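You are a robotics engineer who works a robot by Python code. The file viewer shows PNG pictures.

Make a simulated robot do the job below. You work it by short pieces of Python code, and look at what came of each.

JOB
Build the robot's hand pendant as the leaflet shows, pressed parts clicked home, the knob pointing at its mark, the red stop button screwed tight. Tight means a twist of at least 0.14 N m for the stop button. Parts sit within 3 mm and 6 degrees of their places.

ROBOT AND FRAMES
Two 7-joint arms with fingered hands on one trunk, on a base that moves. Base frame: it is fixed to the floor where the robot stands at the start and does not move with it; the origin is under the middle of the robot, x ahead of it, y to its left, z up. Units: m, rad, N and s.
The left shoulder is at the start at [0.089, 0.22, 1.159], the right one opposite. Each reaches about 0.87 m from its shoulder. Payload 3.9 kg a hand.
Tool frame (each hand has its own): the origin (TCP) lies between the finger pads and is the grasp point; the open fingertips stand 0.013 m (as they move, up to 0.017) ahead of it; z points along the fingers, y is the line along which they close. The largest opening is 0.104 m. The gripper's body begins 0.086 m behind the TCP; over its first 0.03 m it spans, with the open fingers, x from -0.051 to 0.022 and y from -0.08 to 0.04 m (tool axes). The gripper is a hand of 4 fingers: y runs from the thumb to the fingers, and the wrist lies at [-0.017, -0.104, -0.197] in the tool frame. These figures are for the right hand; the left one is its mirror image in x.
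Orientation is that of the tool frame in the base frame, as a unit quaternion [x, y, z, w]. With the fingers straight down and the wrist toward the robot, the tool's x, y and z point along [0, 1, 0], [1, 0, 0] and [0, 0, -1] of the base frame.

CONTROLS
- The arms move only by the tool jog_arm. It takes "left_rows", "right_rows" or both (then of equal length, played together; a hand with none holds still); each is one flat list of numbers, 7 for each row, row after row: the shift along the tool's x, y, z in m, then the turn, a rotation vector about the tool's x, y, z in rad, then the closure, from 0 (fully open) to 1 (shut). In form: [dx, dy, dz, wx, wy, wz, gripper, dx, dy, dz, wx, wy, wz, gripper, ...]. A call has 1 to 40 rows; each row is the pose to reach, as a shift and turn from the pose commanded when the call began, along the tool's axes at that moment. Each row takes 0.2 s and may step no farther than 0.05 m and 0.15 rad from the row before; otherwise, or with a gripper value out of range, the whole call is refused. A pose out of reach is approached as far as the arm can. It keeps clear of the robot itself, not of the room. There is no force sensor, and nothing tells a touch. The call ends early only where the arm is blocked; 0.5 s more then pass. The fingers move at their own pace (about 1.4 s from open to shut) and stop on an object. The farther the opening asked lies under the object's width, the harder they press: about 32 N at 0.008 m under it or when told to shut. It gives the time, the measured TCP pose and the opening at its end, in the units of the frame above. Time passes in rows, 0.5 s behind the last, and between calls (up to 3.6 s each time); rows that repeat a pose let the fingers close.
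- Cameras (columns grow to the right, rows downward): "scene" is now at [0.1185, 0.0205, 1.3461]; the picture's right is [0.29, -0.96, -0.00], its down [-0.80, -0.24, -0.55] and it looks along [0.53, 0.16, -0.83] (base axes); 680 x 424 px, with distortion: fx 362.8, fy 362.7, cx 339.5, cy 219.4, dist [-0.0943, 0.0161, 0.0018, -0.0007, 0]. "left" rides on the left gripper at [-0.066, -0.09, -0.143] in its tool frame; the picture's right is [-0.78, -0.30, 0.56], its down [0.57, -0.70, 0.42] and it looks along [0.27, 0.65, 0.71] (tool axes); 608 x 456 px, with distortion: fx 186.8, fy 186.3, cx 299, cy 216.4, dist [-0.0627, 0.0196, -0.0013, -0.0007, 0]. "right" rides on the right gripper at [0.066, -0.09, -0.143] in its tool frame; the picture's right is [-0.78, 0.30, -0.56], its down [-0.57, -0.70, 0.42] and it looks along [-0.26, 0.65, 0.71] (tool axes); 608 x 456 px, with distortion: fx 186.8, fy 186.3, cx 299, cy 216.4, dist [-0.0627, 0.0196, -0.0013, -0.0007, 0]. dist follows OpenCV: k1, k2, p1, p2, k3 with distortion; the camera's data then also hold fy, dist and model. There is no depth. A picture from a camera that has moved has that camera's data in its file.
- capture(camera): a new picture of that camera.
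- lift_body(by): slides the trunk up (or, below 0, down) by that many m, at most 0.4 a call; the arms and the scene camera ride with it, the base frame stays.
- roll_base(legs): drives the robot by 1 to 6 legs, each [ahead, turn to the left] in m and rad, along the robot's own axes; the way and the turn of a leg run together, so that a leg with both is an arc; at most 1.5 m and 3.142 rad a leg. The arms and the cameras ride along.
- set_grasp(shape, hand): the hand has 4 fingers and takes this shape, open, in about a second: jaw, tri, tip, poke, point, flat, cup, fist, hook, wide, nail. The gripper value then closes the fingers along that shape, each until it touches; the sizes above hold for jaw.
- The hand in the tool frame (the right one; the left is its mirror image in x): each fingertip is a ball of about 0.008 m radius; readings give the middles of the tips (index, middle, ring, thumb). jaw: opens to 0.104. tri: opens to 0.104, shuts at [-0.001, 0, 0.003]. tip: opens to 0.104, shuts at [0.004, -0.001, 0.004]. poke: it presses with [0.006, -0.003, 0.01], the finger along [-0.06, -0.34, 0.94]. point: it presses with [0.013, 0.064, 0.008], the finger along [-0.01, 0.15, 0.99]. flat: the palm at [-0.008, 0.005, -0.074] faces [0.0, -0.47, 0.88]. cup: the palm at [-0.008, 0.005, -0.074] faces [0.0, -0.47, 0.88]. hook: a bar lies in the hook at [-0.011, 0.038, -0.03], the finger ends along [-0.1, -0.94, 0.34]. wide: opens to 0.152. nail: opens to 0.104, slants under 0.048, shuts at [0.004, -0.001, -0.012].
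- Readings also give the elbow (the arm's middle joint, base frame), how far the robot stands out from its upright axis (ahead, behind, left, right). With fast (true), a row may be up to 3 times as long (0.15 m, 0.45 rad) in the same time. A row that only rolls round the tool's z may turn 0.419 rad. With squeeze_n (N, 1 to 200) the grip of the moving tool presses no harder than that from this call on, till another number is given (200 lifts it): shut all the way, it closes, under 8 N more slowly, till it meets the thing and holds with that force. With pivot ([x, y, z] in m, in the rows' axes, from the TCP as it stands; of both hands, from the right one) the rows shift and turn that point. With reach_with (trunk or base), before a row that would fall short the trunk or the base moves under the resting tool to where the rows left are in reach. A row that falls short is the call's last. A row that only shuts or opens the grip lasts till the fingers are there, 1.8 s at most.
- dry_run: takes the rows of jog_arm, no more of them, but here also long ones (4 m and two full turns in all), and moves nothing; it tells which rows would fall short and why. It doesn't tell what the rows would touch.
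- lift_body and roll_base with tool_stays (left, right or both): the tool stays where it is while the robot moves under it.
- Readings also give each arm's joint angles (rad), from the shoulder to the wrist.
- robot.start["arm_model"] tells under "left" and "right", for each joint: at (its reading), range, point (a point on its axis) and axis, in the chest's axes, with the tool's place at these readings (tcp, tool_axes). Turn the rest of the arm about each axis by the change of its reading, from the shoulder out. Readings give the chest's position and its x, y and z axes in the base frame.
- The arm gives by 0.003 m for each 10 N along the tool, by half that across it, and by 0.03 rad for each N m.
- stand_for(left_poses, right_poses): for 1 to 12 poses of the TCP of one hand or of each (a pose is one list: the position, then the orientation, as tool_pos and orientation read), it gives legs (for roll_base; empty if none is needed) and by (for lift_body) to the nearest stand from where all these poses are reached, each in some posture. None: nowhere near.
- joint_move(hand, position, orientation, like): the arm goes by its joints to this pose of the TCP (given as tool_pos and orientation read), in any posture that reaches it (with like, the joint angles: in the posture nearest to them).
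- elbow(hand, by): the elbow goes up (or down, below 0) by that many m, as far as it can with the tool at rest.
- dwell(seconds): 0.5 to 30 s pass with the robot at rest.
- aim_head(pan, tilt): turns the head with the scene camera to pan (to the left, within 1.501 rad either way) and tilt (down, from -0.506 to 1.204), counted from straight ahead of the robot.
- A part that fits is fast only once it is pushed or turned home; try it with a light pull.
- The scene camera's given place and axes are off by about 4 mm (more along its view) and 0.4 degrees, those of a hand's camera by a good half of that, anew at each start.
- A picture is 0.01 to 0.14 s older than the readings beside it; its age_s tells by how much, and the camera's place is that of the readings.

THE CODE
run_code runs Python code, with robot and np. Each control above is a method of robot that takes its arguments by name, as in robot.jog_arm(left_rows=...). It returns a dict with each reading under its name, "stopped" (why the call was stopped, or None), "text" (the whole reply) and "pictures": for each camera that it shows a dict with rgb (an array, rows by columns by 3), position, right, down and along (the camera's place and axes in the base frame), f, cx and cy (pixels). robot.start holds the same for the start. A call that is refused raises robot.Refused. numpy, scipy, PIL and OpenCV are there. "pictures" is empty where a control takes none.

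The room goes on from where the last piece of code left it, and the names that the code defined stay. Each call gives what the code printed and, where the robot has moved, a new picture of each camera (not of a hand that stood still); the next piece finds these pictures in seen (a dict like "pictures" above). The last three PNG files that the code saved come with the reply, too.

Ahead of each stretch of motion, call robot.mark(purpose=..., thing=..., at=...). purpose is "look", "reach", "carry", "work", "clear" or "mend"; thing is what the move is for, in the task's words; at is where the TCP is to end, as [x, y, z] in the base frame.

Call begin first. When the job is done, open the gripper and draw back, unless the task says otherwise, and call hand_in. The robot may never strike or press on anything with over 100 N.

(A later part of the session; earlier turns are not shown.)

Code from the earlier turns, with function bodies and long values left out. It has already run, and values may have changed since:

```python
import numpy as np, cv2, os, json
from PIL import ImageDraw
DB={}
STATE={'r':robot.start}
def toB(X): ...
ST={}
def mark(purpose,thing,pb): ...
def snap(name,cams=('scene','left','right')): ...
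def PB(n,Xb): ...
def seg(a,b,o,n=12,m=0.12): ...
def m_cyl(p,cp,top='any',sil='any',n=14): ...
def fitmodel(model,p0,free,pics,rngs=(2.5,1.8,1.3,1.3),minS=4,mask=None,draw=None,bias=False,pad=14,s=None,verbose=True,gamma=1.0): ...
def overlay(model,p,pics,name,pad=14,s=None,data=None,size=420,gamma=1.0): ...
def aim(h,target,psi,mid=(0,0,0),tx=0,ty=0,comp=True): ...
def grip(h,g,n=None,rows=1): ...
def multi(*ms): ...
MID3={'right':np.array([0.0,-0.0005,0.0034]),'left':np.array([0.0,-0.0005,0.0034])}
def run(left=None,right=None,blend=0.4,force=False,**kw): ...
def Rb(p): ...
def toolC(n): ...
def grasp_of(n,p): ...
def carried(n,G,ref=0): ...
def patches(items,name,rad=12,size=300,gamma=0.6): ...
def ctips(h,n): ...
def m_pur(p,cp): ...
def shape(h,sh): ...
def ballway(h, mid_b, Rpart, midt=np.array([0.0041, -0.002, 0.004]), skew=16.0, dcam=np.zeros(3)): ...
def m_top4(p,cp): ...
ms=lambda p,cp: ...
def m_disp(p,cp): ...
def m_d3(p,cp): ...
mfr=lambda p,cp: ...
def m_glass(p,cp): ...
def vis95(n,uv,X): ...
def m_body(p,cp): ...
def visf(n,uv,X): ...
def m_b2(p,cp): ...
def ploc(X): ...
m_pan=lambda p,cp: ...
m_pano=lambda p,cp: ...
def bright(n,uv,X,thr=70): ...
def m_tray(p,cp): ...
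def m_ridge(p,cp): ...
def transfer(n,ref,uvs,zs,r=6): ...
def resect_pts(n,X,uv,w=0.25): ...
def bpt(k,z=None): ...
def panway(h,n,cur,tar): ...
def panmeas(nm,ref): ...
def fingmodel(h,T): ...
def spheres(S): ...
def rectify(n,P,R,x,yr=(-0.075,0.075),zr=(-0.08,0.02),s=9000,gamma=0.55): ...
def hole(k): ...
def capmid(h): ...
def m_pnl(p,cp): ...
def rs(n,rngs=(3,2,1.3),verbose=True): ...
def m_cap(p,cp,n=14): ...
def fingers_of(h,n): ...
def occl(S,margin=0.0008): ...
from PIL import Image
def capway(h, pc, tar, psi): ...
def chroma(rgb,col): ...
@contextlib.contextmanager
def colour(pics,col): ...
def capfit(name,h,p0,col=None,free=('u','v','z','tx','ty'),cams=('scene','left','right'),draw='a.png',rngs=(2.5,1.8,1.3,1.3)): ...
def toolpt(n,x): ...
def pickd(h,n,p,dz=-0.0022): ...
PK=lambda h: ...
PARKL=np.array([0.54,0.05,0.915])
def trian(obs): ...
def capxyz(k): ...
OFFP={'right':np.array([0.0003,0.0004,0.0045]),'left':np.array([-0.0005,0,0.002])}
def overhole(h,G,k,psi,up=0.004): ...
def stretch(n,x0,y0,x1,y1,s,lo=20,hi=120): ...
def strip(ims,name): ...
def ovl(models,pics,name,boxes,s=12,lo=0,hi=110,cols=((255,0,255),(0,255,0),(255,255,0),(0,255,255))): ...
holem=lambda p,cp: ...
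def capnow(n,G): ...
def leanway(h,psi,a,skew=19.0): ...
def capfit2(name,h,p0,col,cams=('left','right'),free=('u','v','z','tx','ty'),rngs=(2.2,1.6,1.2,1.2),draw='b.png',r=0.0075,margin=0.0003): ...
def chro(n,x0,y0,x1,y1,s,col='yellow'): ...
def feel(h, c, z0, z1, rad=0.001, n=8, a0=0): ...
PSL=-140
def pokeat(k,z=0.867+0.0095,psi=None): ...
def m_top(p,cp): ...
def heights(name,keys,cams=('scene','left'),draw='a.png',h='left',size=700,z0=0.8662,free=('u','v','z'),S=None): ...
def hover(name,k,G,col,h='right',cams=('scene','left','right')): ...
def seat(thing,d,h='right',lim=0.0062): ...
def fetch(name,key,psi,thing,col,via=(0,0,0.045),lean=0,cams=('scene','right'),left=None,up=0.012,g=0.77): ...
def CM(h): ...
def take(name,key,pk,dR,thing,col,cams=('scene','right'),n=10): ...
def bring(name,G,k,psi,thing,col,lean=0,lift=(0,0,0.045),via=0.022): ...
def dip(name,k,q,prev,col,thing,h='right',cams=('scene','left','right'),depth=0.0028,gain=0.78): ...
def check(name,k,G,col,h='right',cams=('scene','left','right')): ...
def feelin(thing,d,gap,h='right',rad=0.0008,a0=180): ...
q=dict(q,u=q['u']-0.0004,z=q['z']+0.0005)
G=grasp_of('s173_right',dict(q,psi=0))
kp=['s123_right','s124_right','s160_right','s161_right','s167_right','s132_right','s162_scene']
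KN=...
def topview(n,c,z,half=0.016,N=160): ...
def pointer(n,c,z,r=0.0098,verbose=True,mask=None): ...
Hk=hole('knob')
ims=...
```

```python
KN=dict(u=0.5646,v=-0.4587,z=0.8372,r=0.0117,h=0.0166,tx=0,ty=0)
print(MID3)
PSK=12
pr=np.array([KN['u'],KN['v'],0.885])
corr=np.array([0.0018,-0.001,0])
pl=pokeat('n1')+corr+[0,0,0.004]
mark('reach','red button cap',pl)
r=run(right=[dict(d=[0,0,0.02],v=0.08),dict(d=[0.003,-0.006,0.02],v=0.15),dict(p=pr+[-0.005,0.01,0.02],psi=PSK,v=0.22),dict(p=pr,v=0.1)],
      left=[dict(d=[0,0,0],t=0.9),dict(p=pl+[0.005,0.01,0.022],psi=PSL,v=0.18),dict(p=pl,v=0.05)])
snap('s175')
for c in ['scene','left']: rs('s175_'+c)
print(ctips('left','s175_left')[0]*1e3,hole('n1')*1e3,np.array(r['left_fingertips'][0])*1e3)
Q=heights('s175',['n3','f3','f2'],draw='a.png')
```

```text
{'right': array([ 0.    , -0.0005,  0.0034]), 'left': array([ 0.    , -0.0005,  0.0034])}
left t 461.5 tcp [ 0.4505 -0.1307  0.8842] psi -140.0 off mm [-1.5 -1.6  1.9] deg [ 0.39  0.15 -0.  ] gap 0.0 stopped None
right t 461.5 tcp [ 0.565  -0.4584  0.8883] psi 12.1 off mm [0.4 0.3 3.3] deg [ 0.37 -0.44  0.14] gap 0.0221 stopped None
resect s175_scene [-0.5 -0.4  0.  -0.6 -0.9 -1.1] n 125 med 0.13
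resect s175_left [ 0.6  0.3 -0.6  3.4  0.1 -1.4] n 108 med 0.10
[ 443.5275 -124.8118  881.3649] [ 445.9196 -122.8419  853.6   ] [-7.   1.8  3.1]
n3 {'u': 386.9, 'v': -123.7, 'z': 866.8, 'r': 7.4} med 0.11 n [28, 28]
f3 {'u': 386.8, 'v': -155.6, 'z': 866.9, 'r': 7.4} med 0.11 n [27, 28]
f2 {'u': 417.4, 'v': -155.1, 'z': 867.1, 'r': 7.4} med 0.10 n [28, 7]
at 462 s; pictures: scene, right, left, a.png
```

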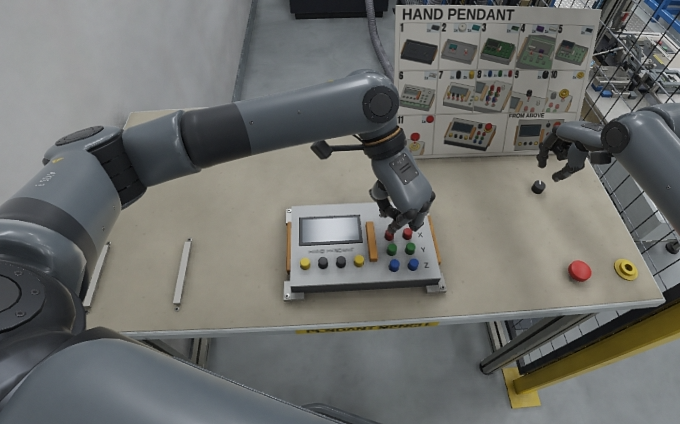

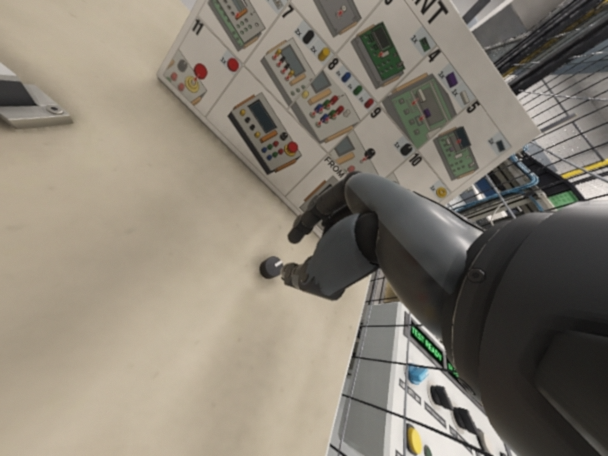

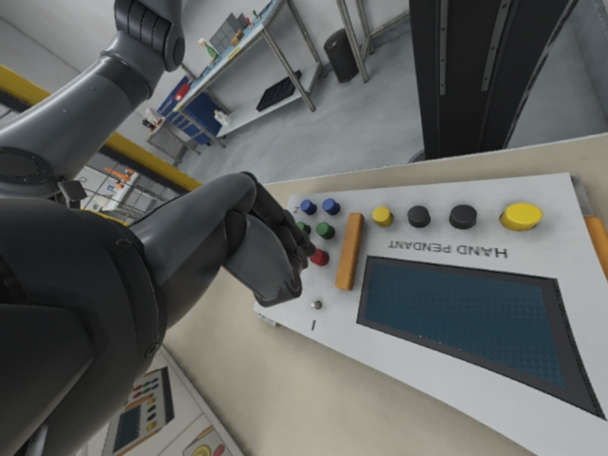

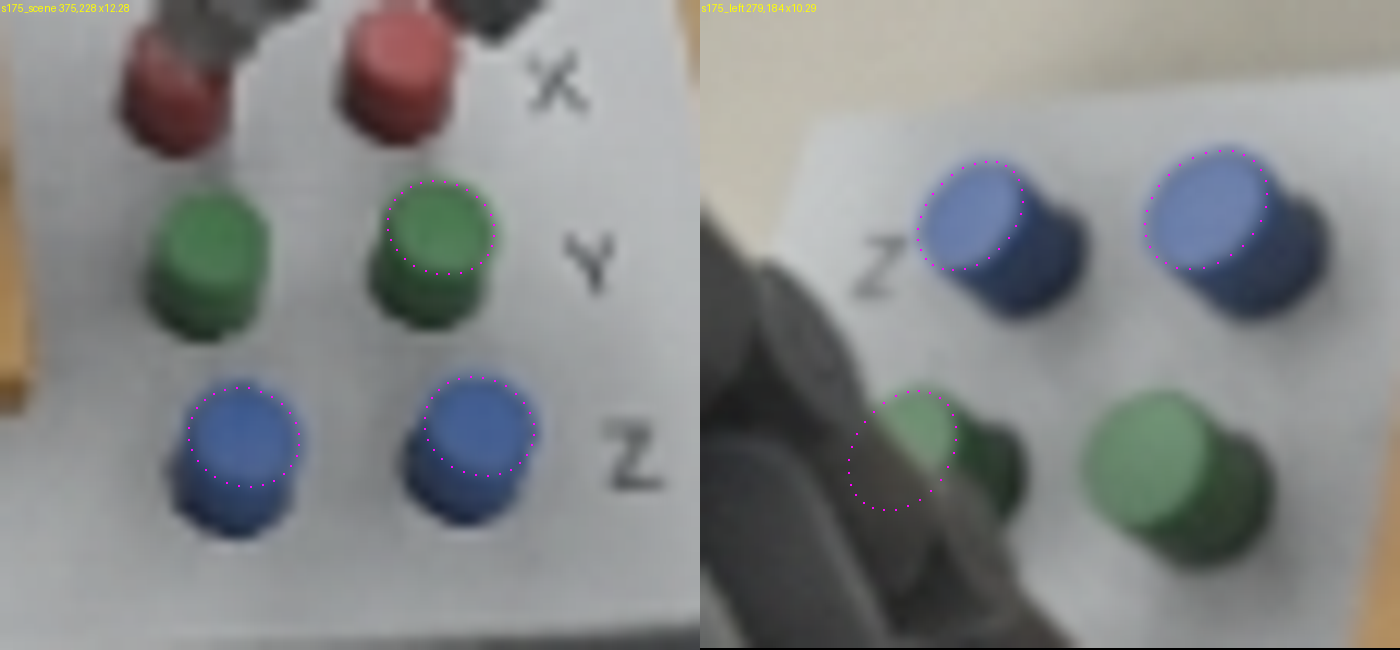

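```python
corr=corr+[0.0014,0.0006,0]
NM=dict(n1='red',f1='red',n2='green',f2='green',n3='blue',f3='blue')
def press(k,first=False,name='p',depth=0.0125):
    pt=pokeat(k)+corr
    mark('work',NM[k]+' button cap',pt+[0,0,-depth])
    w=[] if first else [dict(z=pt[2]+0.006,v=0.07),dict(p=pt+[0,0,0.006],v=0.09)]
    w+=[dict(p=pt+[0,0,0.001],v=0.04),dict(p=pt+[0.0005,0,-depth],v=0.02)]
    r=run(left=w,blend=0.2)
    n=name+k;snap(n,('left',));rs(n+'_left',verbose=False);b=ctips('left',n+'_left')[0];print(k,'ball-hole',np.round((b-hole(k))*1e3,1),np.array(r['left_fingertips'][0])*1e3)
    return b-hole(k)
d=press('n1',True,'s176')
for k in('n2','n3'):
    corr=corr+np.r_[np.clip(0.6*(np.array([0.0002,0.0004])-d[:2]),-0.0015,0.0015),0];d=press(k,False,'s176')
patches([('s176'+k+'_left',hole(k)+[0.0008,0,0.012]) for k in('n1','n2','n3')],'a.png',rad=16,size=450,gamma=0.55)
```

```text
left t 462.8 tcp [ 0.4502 -0.1312  0.8777] psi -140.0 off mm [-3.7 -2.7 11.9] deg [ 0.04  0.25 -0.  ] gap 0.0 stopped None
n1 ball-hole [ 0.1  0.2 21.6] [-7.3 -1.9  2.5]
left t 465.0 tcp [ 0.4198 -0.1287  0.8765] psi -140.1 off mm [-4.2 -0.1 10.7] deg [ 0.13  0.19 -0.11] gap 0.0 stopped None
n2 ball-hole [ 2.6  1.4 22. ] [-5.7 -2.9  1.8]
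left t 467.3 tcp [ 0.3894 -0.1309  0.8777] psi -140.0 off mm [-3.2 -1.5 11.9] deg [ 0.01  0.41 -0.  ] gap 0.0 stopped None
n3 ball-hole [ 0.  -0.7 22.4] [-5.7 -2.9  1.8]
at 467 s; pictures: scene, left, a.png
```

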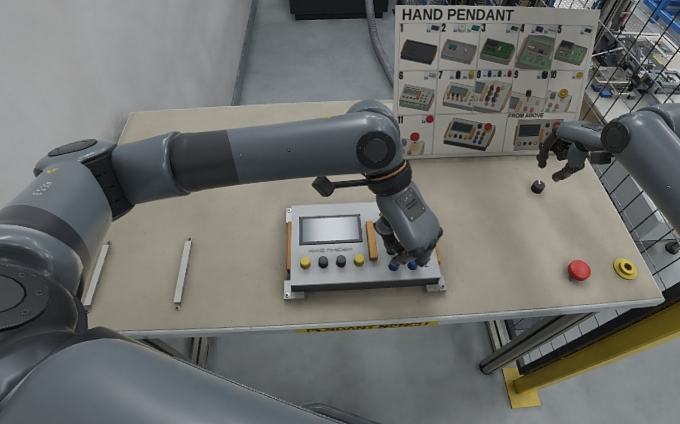

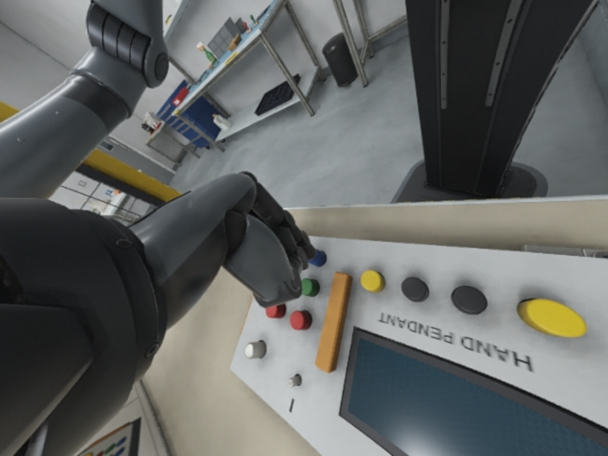

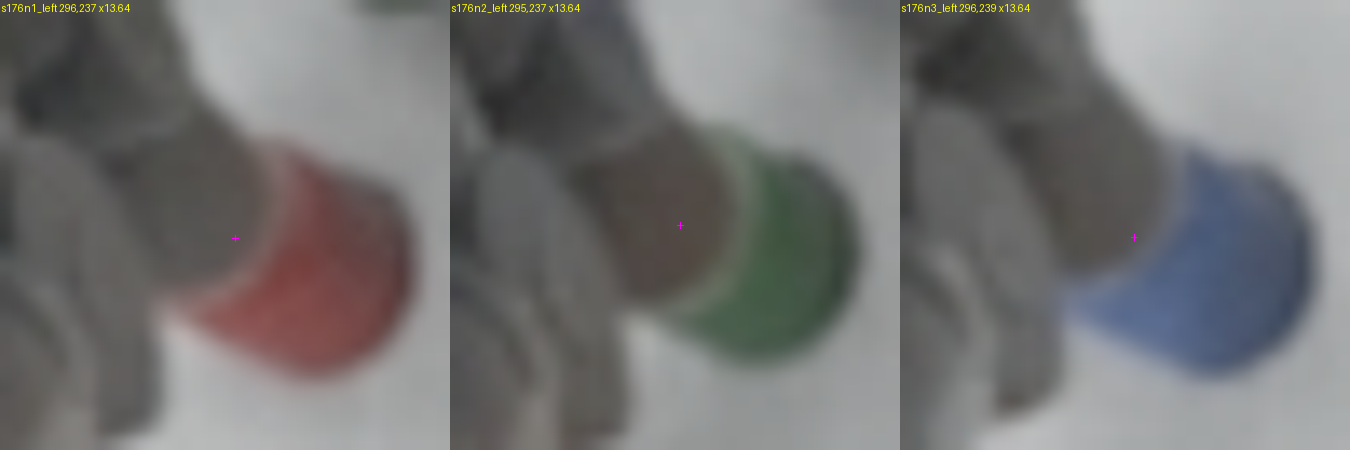

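```python
corr=corr+[0.0005,0.0006,0]
for k in('f3','f2','f1'):
    d=press(k,False,'s177');corr=corr+np.r_[np.clip(0.4*(np.array([0.0005,0.0004])-d[:2]),-0.001,0.001),0]
patches([('s177'+k+'_left',hole(k)+[0.0008,0,0.012]) for k in('f3','f2','f1')],'b.png',rad=16,size=450,gamma=0.55)
mark('clear','red button cap',PARKL)
r=run(left=[dict(d=[0,0,0.022],v=0.07),dict(d=[0.008,0.015,0.022],v=0.15),dict(p=PARKL,psi=-120,v=0.2)])
snap('s178')
for c in ['scene','left']: rs('s178_'+c)
Q=heights('s178',['n1','f1','n2','f2','n3','f3','r4','r3','r2','r1'],z0=0.8658)
```

```text
left t 469.4 tcp [ 0.3901 -0.1612  0.8775] psi -140.0 off mm [-3.2 -0.4 11.7] deg [ 0.11  0.35 -0.  ] gap 0.0 stopped None
f3 ball-hole [ 1.1  1.2 22.8] [-5.8 -2.1  1.3]
left t 471.5 tcp [ 0.4198 -0.1621  0.8769] psi -140.0 off mm [-3.2 -1.3 11.1] deg [ 0.11  0.35 -0.  ] gap 0.0 stopped None
f2 ball-hole [-1.7  0.5 21.7] [-7.3 -0.9  2. ]
left t 473.7 tcp [ 0.4514 -0.1615  0.8763] psi -140.0 off mm [-2.4 -0.8 10.5] deg [ 0.04  0.25 -0.  ] gap 0.0 stopped None
f1 ball-hole [ 3.4  1.  21.7] [-5.9 -3.   2.1]
left t 476.1 tcp [0.539  0.0529 0.9189] psi -120.1 off mm [-1.   2.9  3.9] deg [ 0.05  0.1  -0.12] gap 0.0 stopped None
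resect s178_scene [-0.5 -0.3 -0.1 -0.8 -1.1 -0.4] n 132 med 0.10
resect s178_left [ 0.1 -0.6  0.2  2.9  1.5 -1. ] n 113 med 0.10
n1 {'u': 446.7, 'v': -122.9, 'z': 865.9, 'r': 7.4} med 0.10 n [28, 28]
f1 {'u': 447.0, 'v': -155.0, 'z': 865.4, 'r': 7.4} med 0.10 n [28, 28]
n2 {'u': 416.7, 'v': -123.1, 'z': 865.9, 'r': 7.4} med 0.11 n [28, 28]
f2 {'u': 417.1, 'v': -155.1, 'z': 865.5, 'r': 7.4} med 0.10 n [28, 28]
n3 {'u': 387.0, 'v': -123.6, 'z': 865.5, 'r': 7.4} med 0.11 n [28, 28]
f3 {'u': 387.2, 'v': -155.3, 'z': 865.6, 'r': 7.4} med 0.10 n [28, 28]
r4 {'u': 397.8, 'v': 24.6, 'z': 865.6, 'r': 7.4} med 0.20 n [26, 26]
r3 {'u': 398.1, 'v': -5.4, 'z': 866.4, 'r': 7.4} med 0.10 n [26, 25]
r2 {'u': 398.5, 'v': -35.4, 'z': 866.2, 'r': 7.4} med 0.11 n [27, 23]
r1 {'u': 398.7, 'v': -65.6, 'z': 865.3, 'r': 7.4} med 0.18 n [27, 28]
at 476 s; pictures: scene, left, b.png, a.png
```

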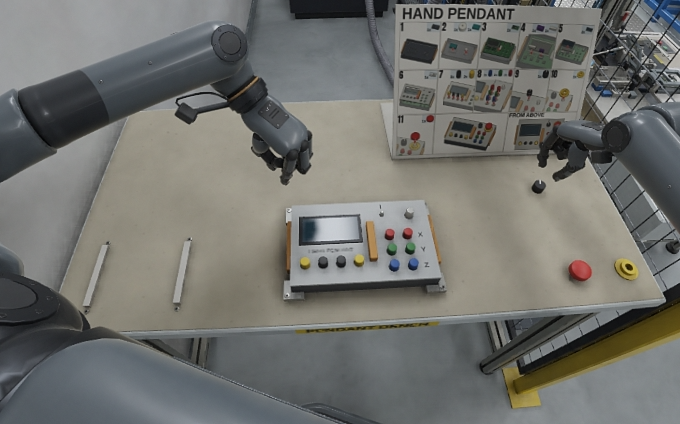

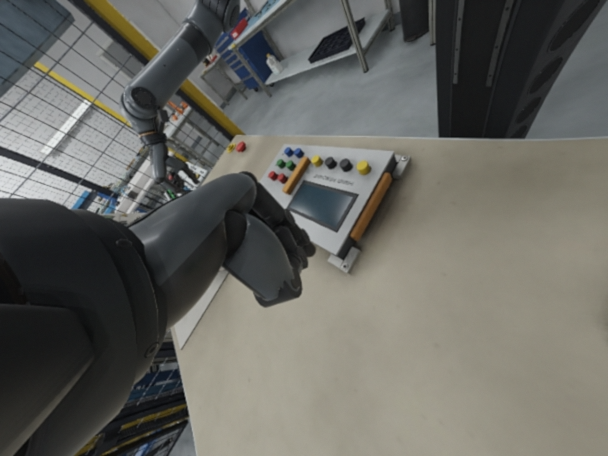

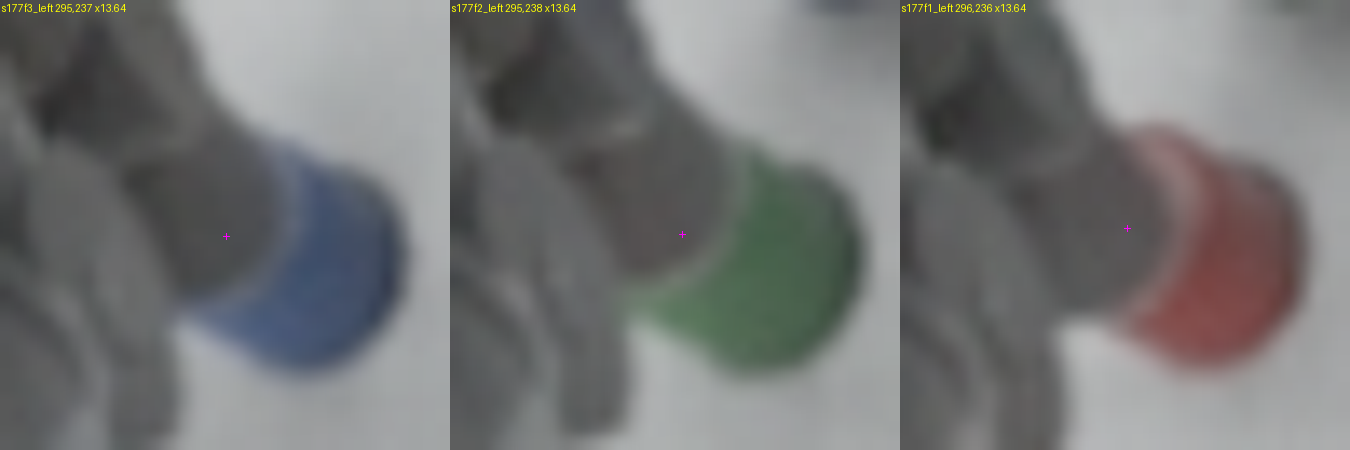

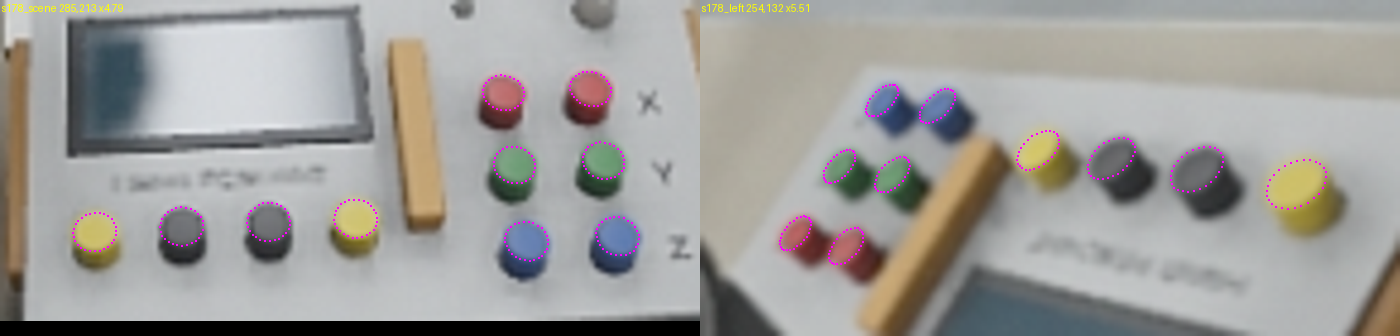

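```python
KM=np.array([-0.0012,0.001,0.0034])
pr=aim('right',[KN['u'],KN['v'],0.8333+0.014],PSK,KM)
mark('reach','knob',pr)
shape('right','tri')
r=run(right=[dict(p=pr+[0,0,0.018],g=0.66,t=0.9),dict(p=pr,v=0.05)])
print(np.array(r['right_fingertips'])*1e3)
snap('s179',('scene','right'));rs('s179_scene')
def fingers3(h,n):
    S=fingers_of(h,n);P,R=toolC(n);i=np.array(STATE['r'][h+'_fingertips'])[1]
    for a,b,r0,r1 in((i,i+[0,0.009,-0.008],0.007,0.008),(i+[0,0.009,-0.008],i+[0,0.016,-0.03],0.008,0.010),(i+[0,0.016,-0.03],i+[0,0.014,-0.075],0.010,0.011)):
        for s in np.linspace(0,1,5):S.append((toB(P+R@(a+(b-a)*s)),r0+(r1-r0)*s))
    return S
k=fitmodel(m_cap,KN,['u','v'],['s179_right'],mask=occl(fingers3('right','s179_right')),rngs=(4,2.5,1.5,1.3))
overlay(multi((m_cap,k),(spheres([(t,0.008) for t in ctips('right','s179_right')[[0,1,3]]]),{})),{},['s179_right','s179_scene'],'a.png',size=600,gamma=0.6)
dR=np.array([k['u'],k['v'],0.8333])-toolpt('s179_right',KM);print(dR*1e3)
```

```text
tri [[12.1, 56.8, 2.7], [-11.5, 55.3, 4.3], [-29.7, -7.6, -54.2], [0.0, -59.8, 0.8]]
right t 479.3 tcp [ 0.5628 -0.4565  0.8508] psi 12.1 off mm [-0.5  1.5  3.1] deg [ 0.37 -0.44  0.14] gap 0.0347 stopped None
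[[  8.6  23.8   4. ]
 [-10.8  23.8   3.2]
 [-29.6  -7.  -54.5]
 [  0.3 -24.1   2.1]]
resect s179_scene [-0.5 -0.3 -0.1 -0.7 -1.1 -0.5] n 132 med 0.12
{'u': 564.6, 'v': -458.7, 'z': 837.2, 'r': 11.7, 'h': 16.6, 'tx': 0.0, 'ty': 0.0} med 0.10 n [31]
[  0.8985  -0.775  -13.8559]
at 479 s; pictures: scene, right, a.png
```

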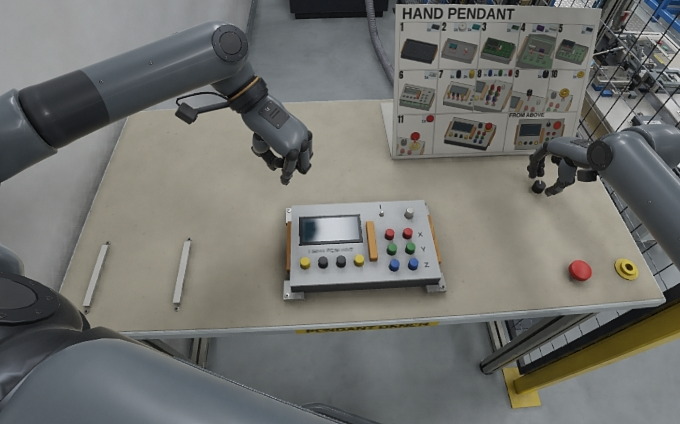

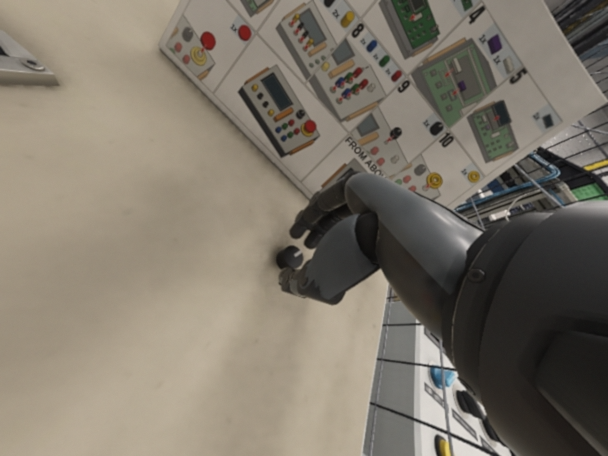

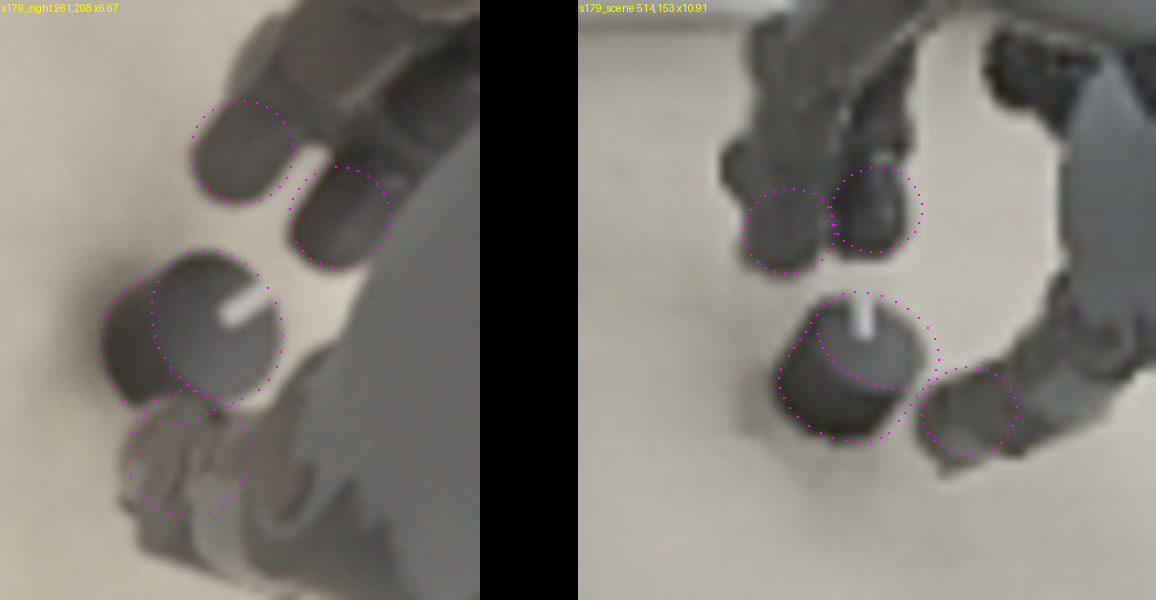

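```python
dR=np.array([0.0007,-0.0006,-0.0139])
mark('reach','knob',ST['right'][:3]+dR)
r=run(right=[dict(d=dR,v=0.05)]);r=grip('right',1.0,12)
snap('s180',('scene','right'));rs('s180_scene')
k=fitmodel(m_cap,KN,['u','v'],['s180_right'],mask=occl(fingers3('right','s180_right')),rngs=(4,2.5,1.5,1.3))
overlay(multi((m_cap,k),(spheres([(t,0.008) for t in ctips('right','s180_right')[[0,1,3]]]),{})),{},['s180_right','s180_scene'],'a.png',size=600,gamma=0.6)
a1,a2,im=pointer('s180_right',(k['u'],k['v']),0.8372,mask=lambda U,V:U>k['u']-0.002)
GK=grasp_of('s180_right',dict(k,psi=a1));print(GK[1]*1e3)
```

```text
right t 480.4 tcp [ 0.563 -0.458  0.836] psi 12.3 off mm [-1.1  0.6  2.2] deg [ 0.22 -0.26  0.29] gap 0.0347 stopped None
right t 482.1 tcp [ 0.563  -0.458   0.8363] psi 12.2 off mm [-1.1  0.6  2.5] deg [ 0.21 -0.42  0.24] gap 0.0174 stopped None
[[  8.5  15.1   3.2]
 [-10.6  15.    4.2]
 [-29.9  -7.3 -59.6]
 [ -0.3 -16.5   2.2]]
resect s180_scene [-0.5 -0.3 -0.  -0.7 -1.2 -0.5] n 132 med 0.10
{'u': 562.5, 'v': -459.5, 'z': 837.2, 'r': 11.7, 'h': 16.6, 'tx': 0.0, 'ty': 0.0} med 0.16 n [16]
s180_right axis -17.1  centroid dir -18.4 [0.87 2.33]
[-1.138  -0.8848 -0.8931]
at 482 s; pictures: scene, right, a.png
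```

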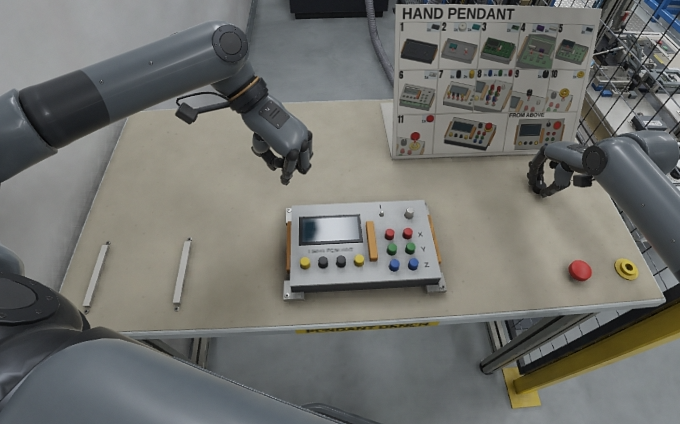

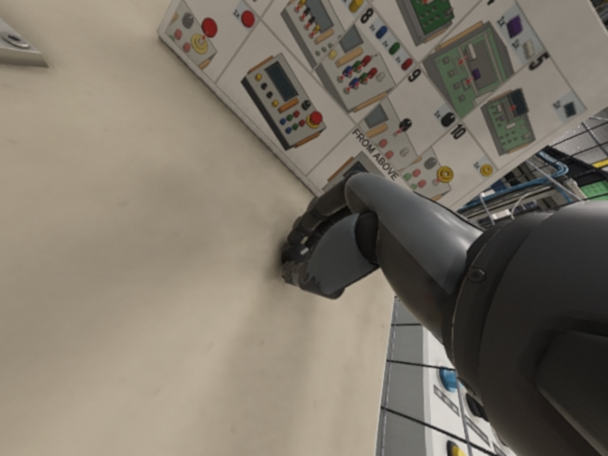

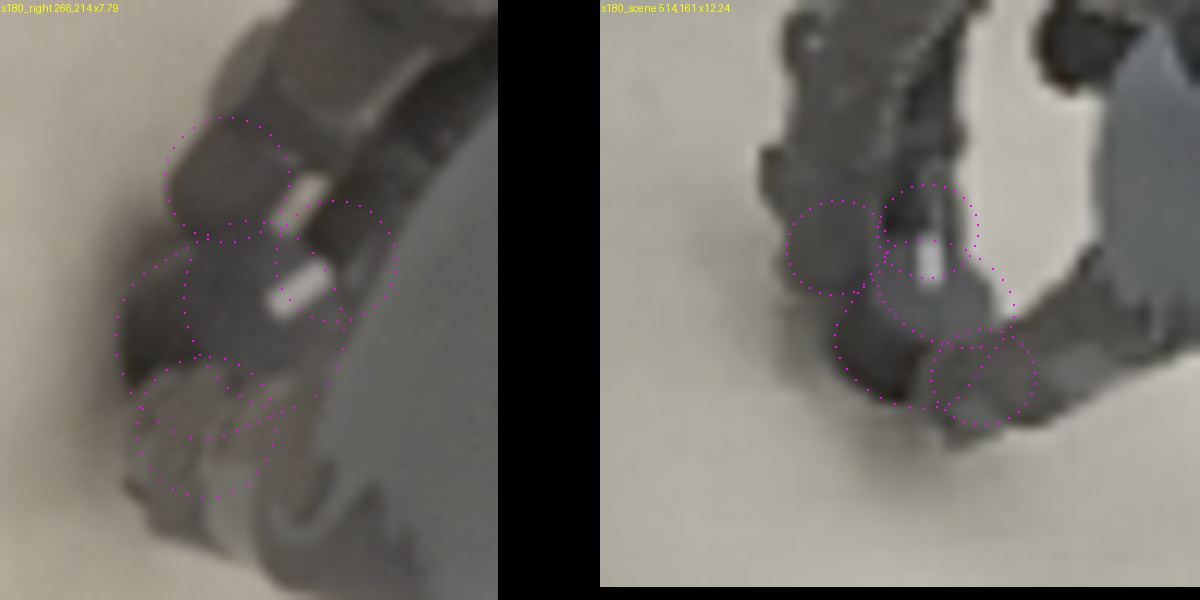

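```python
def m_strip(p,cp):
    R=Rb(p);c=np.array([p['u'],p['v'],p['z']]);a,b,w,dz=p['s0'],p['s1'],p['w']/2,p['dz']
    V=lambda x,y:c+R@np.array([x,y,dz])
    return [seg(V(a,w),V(b,w),R[:,1],8,0.12)+('any',),seg(V(a,-w),V(b,-w),-R[:,1],8,0.12)+('any',),seg(V(a,-w),V(a,w),-R[:,0],4,0.25)+('any',)]
def m_knob(p,cp):return m_cap(p,cp,20)+m_strip(p,cp)
for n in ['s123_right','s124_right','s160_right','s161_right','s167_right']:
    k_=fitmodel(m_cap,KN,['u','v'],[n],rngs=(5,3,2,1.3),verbose=False)
    print(n,end=' ');fitmodel(m_knob,dict(k_,psi=-17.8,s0=0.0015,s1=0.0115,w=0.003,dz=0.0005),['u','v','r','h','psi','s0','w','dz'],[n])
Hk=hole('knob');SHc=np.array([0.4926,-0.1146])
psi=ST['right'][3]+0.4+17.5
p1=aim('right',[SHc[0],SHc[1],0.8627+0.0035+0.0166],psi,GK[1],comp=False)-OFFP['right']
mark('carry','knob',p1)
r=run(right=[dict(d=[0,0,0.02],v=0.08),dict(d=[-0.003,0.012,0.05],v=0.15),dict(p=p1+[0,0,0.022],psi=psi,v=0.2),dict(p=p1,v=0.05)])
snap('s181')
for c in('scene','left','right'): rs('s181_'+c)
e=carried('s181_right',GK);print({a:round(float(b),4) for a,b in e.items()})
KN.update(s0=0.0015,s1=0.0115,w=0.003,dz=0.0005)
overlay(m_knob,dict(KN,**e),['s181_scene','s181_left','s181_right'],'a.png',size=480,gamma=0.6)
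```

```text
s123_right {'u': 564.3, 'v': -458.9, 'z': 837.2, 'r': 11.6, 'h': 17.0, 'tx': 0.0, 'ty': 0.0, 'psi': -17.5, 's0': 0.7, 's1': 11.5, 'w': 3.4, 'dz': 0.4} med 0.07 n [89]
s124_right {'u': 564.9, 'v': -458.3, 'z': 837.2, 'r': 11.6, 'h': 16.5, 'tx': 0.0, 'ty': 0.0, 'psi': -17.66, 's0': 0.8, 's1': 11.5, 'w': 3.4, 'dz': 0.3} med 0.10 n [90]
s160_right {'u': 565.7, 'v': -459.3, 'z': 837.2, 'r': 11.6, 'h': 17.0, 'tx': 0.0, 'ty': 0.0, 'psi': -16.89, 's0': 0.6, 's1': 11.5, 'w': 3.4, 'dz': 0.8} med 0.09 n [89]
s161_right {'u': 564.3, 'v': -458.6, 'z': 837.2, 'r': 11.5, 'h': 17.1, 'tx': 0.0, 'ty': 0.0, 'psi': -17.35, 's0': 0.7, 's1': 11.5, 'w': 3.3, 'dz': 0.5} med 0.09 n [90]
s167_right {'u': 564.9, 'v': -460.1, 'z': 837.2, 'r': 11.7, 'h': 16.4, 'tx': 0.0, 'ty': 0.0, 'psi': -18.85, 's0': 0.6, 's1': 11.5, 'w': 3.5, 'dz': 0.8} med 0.09 n [90]
right t 485.8 tcp [ 0.4935 -0.1136  0.8827] psi 30.1 off mm [-0.   0.1  4.3] deg [ 0.57 -0.04  0.16] gap 0.0173 stopped None
resect s181_scene [-0.4 -0.2  0.  -0.7 -1.3 -1.2] n 120 med 0.11
resect s181_left [ 0.1 -0.9  0.   0.7  2.2 -1.4] n 106 med 0.11
resect s181_right [-1.6 -1.5 -0.8  0.1  0.7 -1.9] n 124 med 0.09
{'u': 0.492, 'v': -0.1135, 'z': 0.8835, 'psi': 0.787, 'tx': 0.2048, 'ty': 0.2276}
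at 486 s; pictures: scene, right, a.png
```

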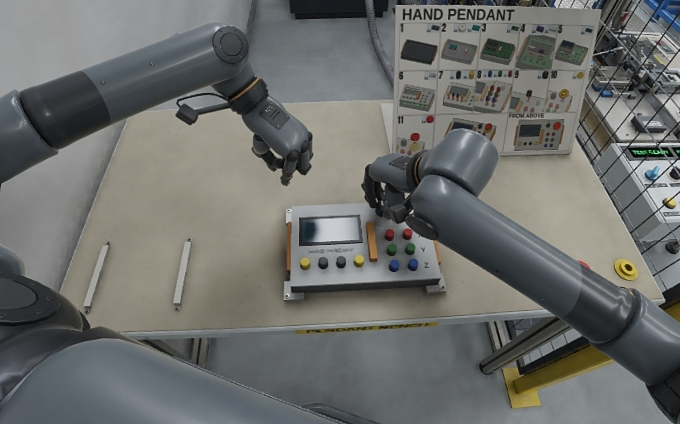

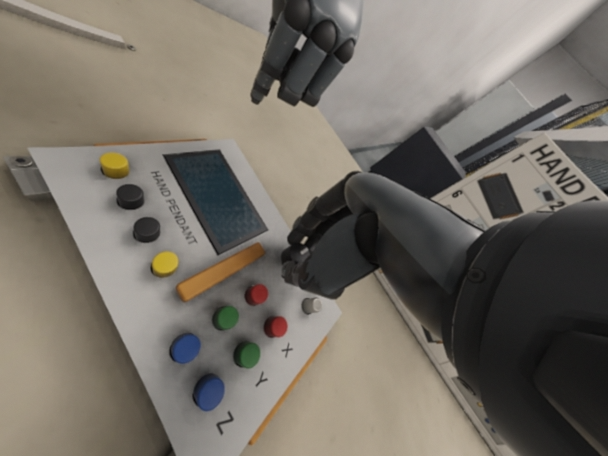

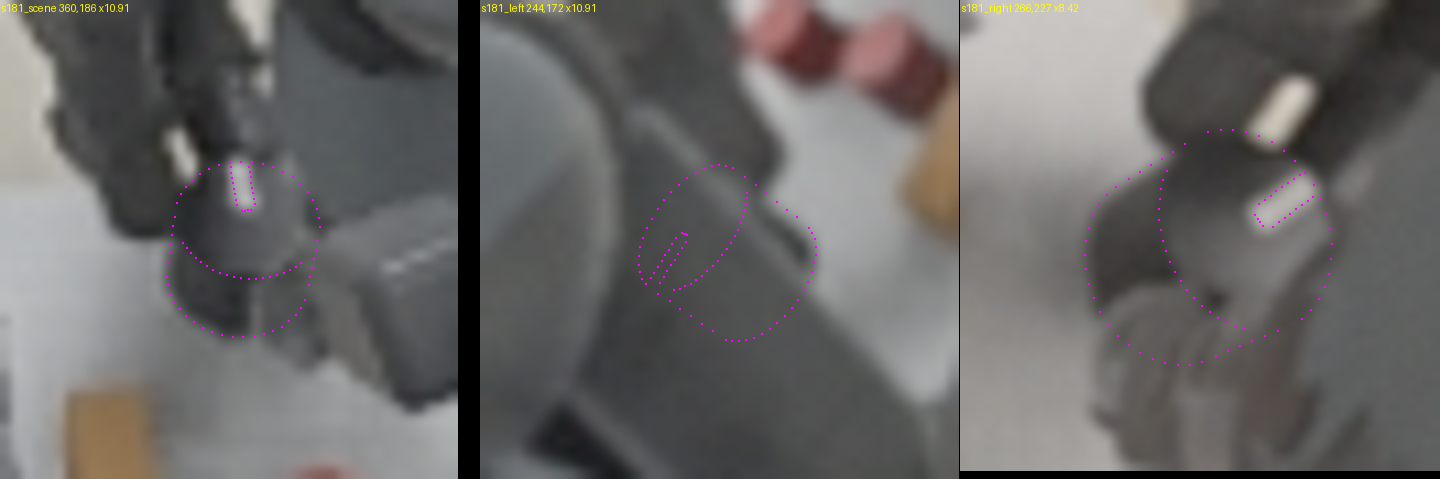

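```python
KN.update(r=0.0116,h=0.0168,s0=0.0007,s1=0.0115,w=0.0034,dz=0.0005)
def knobfit(name,e,free=('u','v','z','psi'),cams=('scene','right'),draw='a.png',S=None):
    pics=[name+'_'+c for c in cams];S=fingers3('right',name+'_right') if S is None else S
    oc=occl(S,0.0003)
    def mk(n,uv,X):
        ok=oc(n,uv,X);ok[-20:]=True;return ok
    q=fitmodel(m_knob,dict(KN,**{a:e[a] for a in('u','v','z','psi')}),list(free),pics,mask=mk,rngs=(1.8,1.4,1.1,1.1),minS=3)
    if draw:overlay(m_knob,q,pics,draw,size=600,gamma=0.6)
    return q
q=knobfit('s181',e);q_=knobfit('s181',e,free=('u','v','z','psi','tx','ty'),draw=None);q_=knobfit('s181',e,free=('u','v','psi'),draw=None)
Q=heights('s181',['n1','f1','n2','f2','n3','f3','r4','r3','r2','r1'],z0=0.8658,cams=('scene','left','right'),h='right',draw='b.png',size=500)
# shaft centre from the latest clear views
def m_shaft(p,cp):return m_cyl(dict(p,r=0.003,h=0.005,z=0.860),cp,top=None)[2:]+m_top(dict(p,r=0.002),cp)
SH=fitmodel(m_shaft,dict(u=0.4926,v=-0.1146,z=0.8622),['u','v','z'],['s178_scene','s176n3_left','s177f3_left','s175_left','s152_right','s153_right'],rngs=(1.5,1.2,1.0),draw='c.png')
```

```text
{'u': 493.4, 'v': -113.6, 'z': 881.8, 'r': 11.6, 'h': 16.8, 'tx': 0.0, 'ty': 0.0, 's0': 0.7, 's1': 11.5, 'w': 3.4, 'dz': 0.5, 'psi': 0.86} med 0.11 n [53, 46]
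{'u': 493.9, 'v': -113.6, 'z': 881.3, 'r': 11.6, 'h': 16.8, 'tx': -0.36, 'ty': 2.29, 's0': 0.7, 's1': 11.5, 'w': 3.4, 'dz': 0.5, 'psi': 0.12} med 0.09 n [53, 46]
{'u': 492.1, 'v': -113.6, 'z': 883.5, 'r': 11.6, 'h': 16.8, 'tx': 0.0, 'ty': 0.0, 's0': 0.7, 's1': 11.5, 'w': 3.4, 'dz': 0.5, 'psi': 2.1} med 0.11 n [58, 51]
n1 {'u': 446.4, 'v': -122.8, 'z': 866.1, 'r': 7.4} med 0.10 n [27, 28, 26]
f1 {'u': 446.8, 'v': -154.9, 'z': 865.7, 'r': 7.4} med 0.10 n [28, 28, 27]
n2 {'u': 416.7, 'v': -123.0, 'z': 866.1, 'r': 7.4} med 0.19 n [28, 28, 26]
f2 {'u': 417.1, 'v': -155.2, 'z': 865.3, 'r': 7.4} med 0.19 n [28, 28, 22]
n3 {'u': 386.9, 'v': -123.3, 'z': 866.0, 'r': 7.4} med 0.11 n [28, 28, 20]
f3 {'u': 387.2, 'v': -155.3, 'z': 865.7, 'r': 7.4} med 0.11 n [28, 28, 20]
r4 {'u': 397.6, 'v': 24.7, 'z': 866.1, 'r': 7.4} med 0.11 n [26, 22, 16]
r3 {'u': 397.9, 'v': -5.6, 'z': 866.1, 'r': 7.4} med 0.20 n [26, 25, 23]
r2 {'u': 398.2, 'v': -35.4, 'z': 866.1, 'r': 7.4} med 0.19 n [26, 26, 23]
r1 {'u': 398.5, 'v': -65.1, 'z': 866.0, 'r': 7.4} med 0.19 n [26, 26, 16]
{'u': 492.6, 'v': -114.6, 'z': 862.4} med 0.21 n [33, 34, 36, 36, 34, 29]
at 486 s; pictures: a.png, b.png, c.png
```

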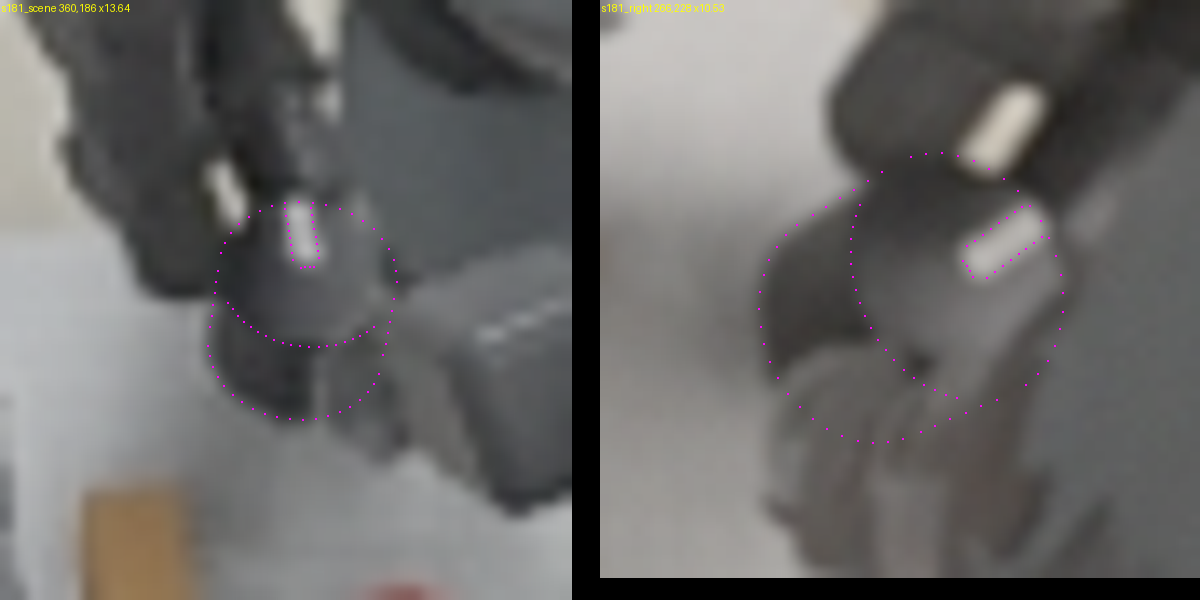

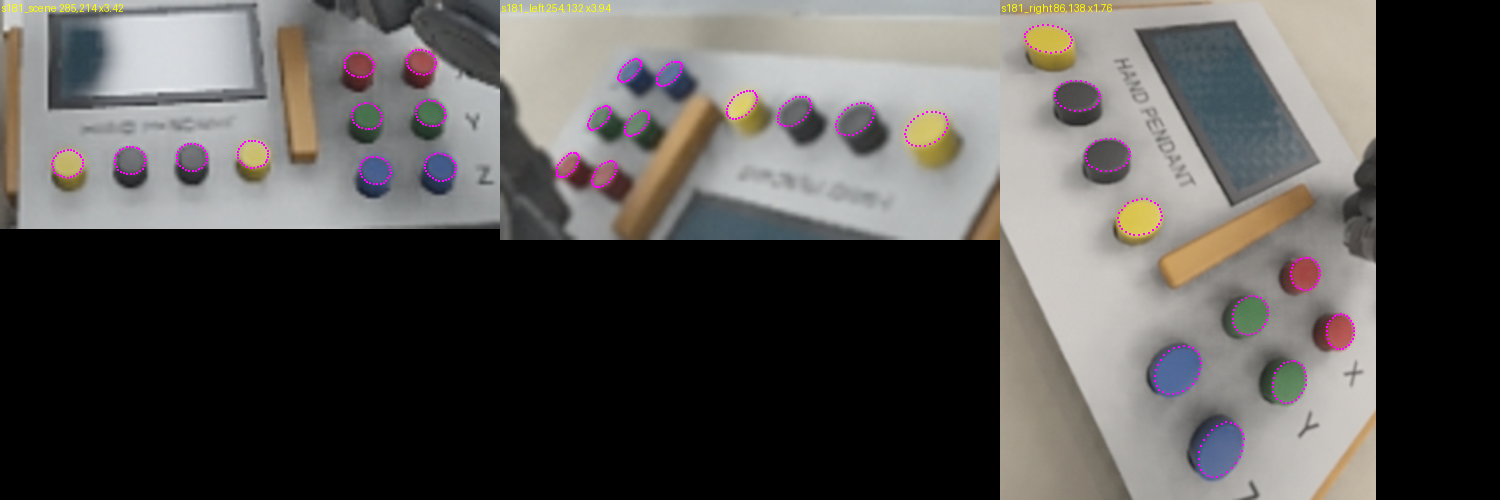

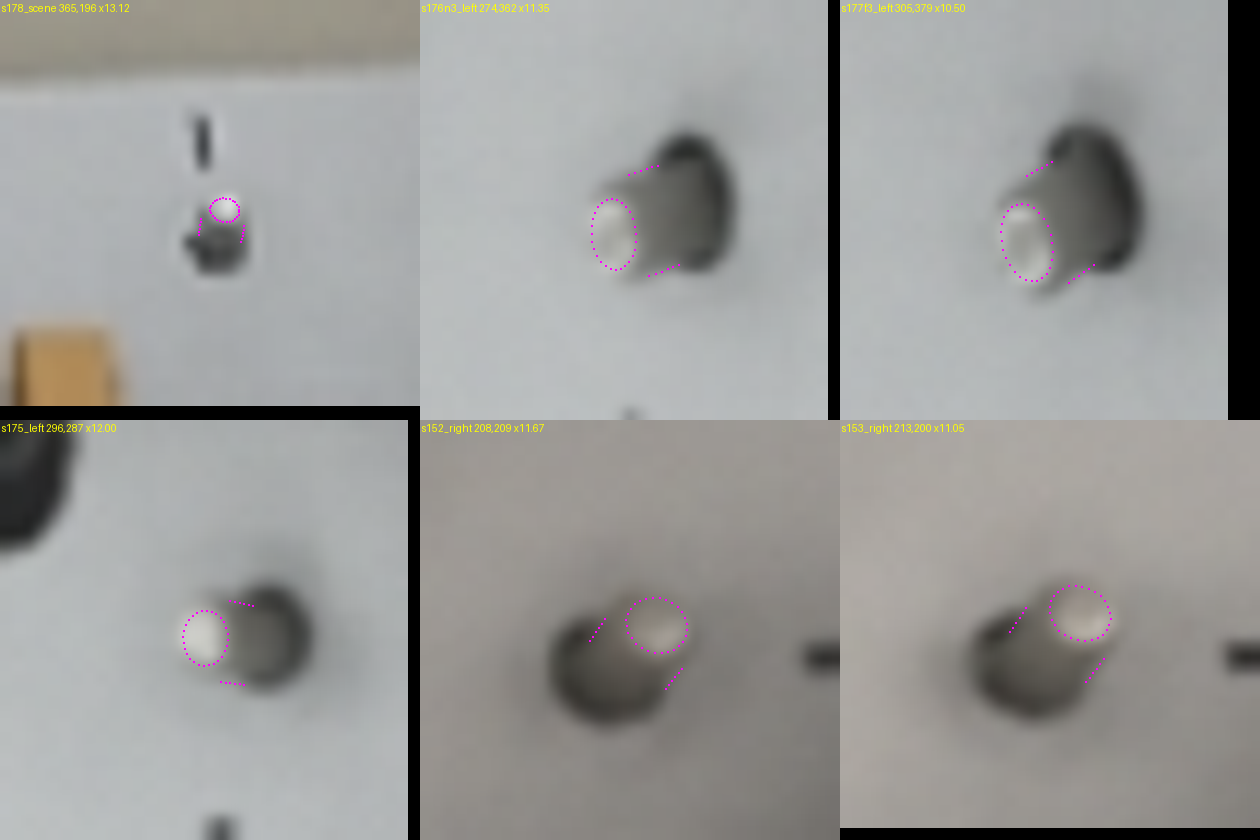

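```python
GK=grasp_of('s181_right',dict(q,u=0.4927,z=0.8827,psi=1.0))
p=ST['right'][:3]+[0,-0.0008,-0.007]
mark('carry','knob',p+[0,0,-0.005])
r=run(right=[dict(d=[0,-0.0008,-0.0015],v=0.012),dict(p=p,v=0.012)],blend=0.2)
snap('s182',('scene','right'))
for c in('scene','right'): rs('s182_'+c)
e=carried('s182_right',GK);print({a:round(float(b),4) for a,b in e.items()},'expected',882.7-7)
q=knobfit('s182',e)
```

```text
right t 486.9 tcp [ 0.4923 -0.1155  0.8744] psi 30.0 off mm [-1.2 -1.   3. ] deg [0.07 0.09 0.06] gap 0.0173 stopped None
resect s182_scene [-0.4 -0.3 -0.  -0.8 -1.3 -0.7] n 119 med 0.10
resect s182_right [-0.9 -2.6 -0.7  0.5 -0.1 -2.6] n 124 med 0.10
{'u': 0.4925, 'v': -0.1147, 'z': 0.8757, 'psi': 0.9909, 'tx': -0.5409, 'ty': 0.0774} expected 875.7
{'u': 493.4, 'v': -115.1, 'z': 874.7, 'r': 11.6, 'h': 16.8, 'tx': 0.0, 'ty': 0.0, 's0': 0.7, 's1': 11.5, 'w': 3.4, 'dz': 0.5, 'psi': 3.37} med 0.10 n [52, 46]
at 487 s; pictures: scene, right, a.png
```

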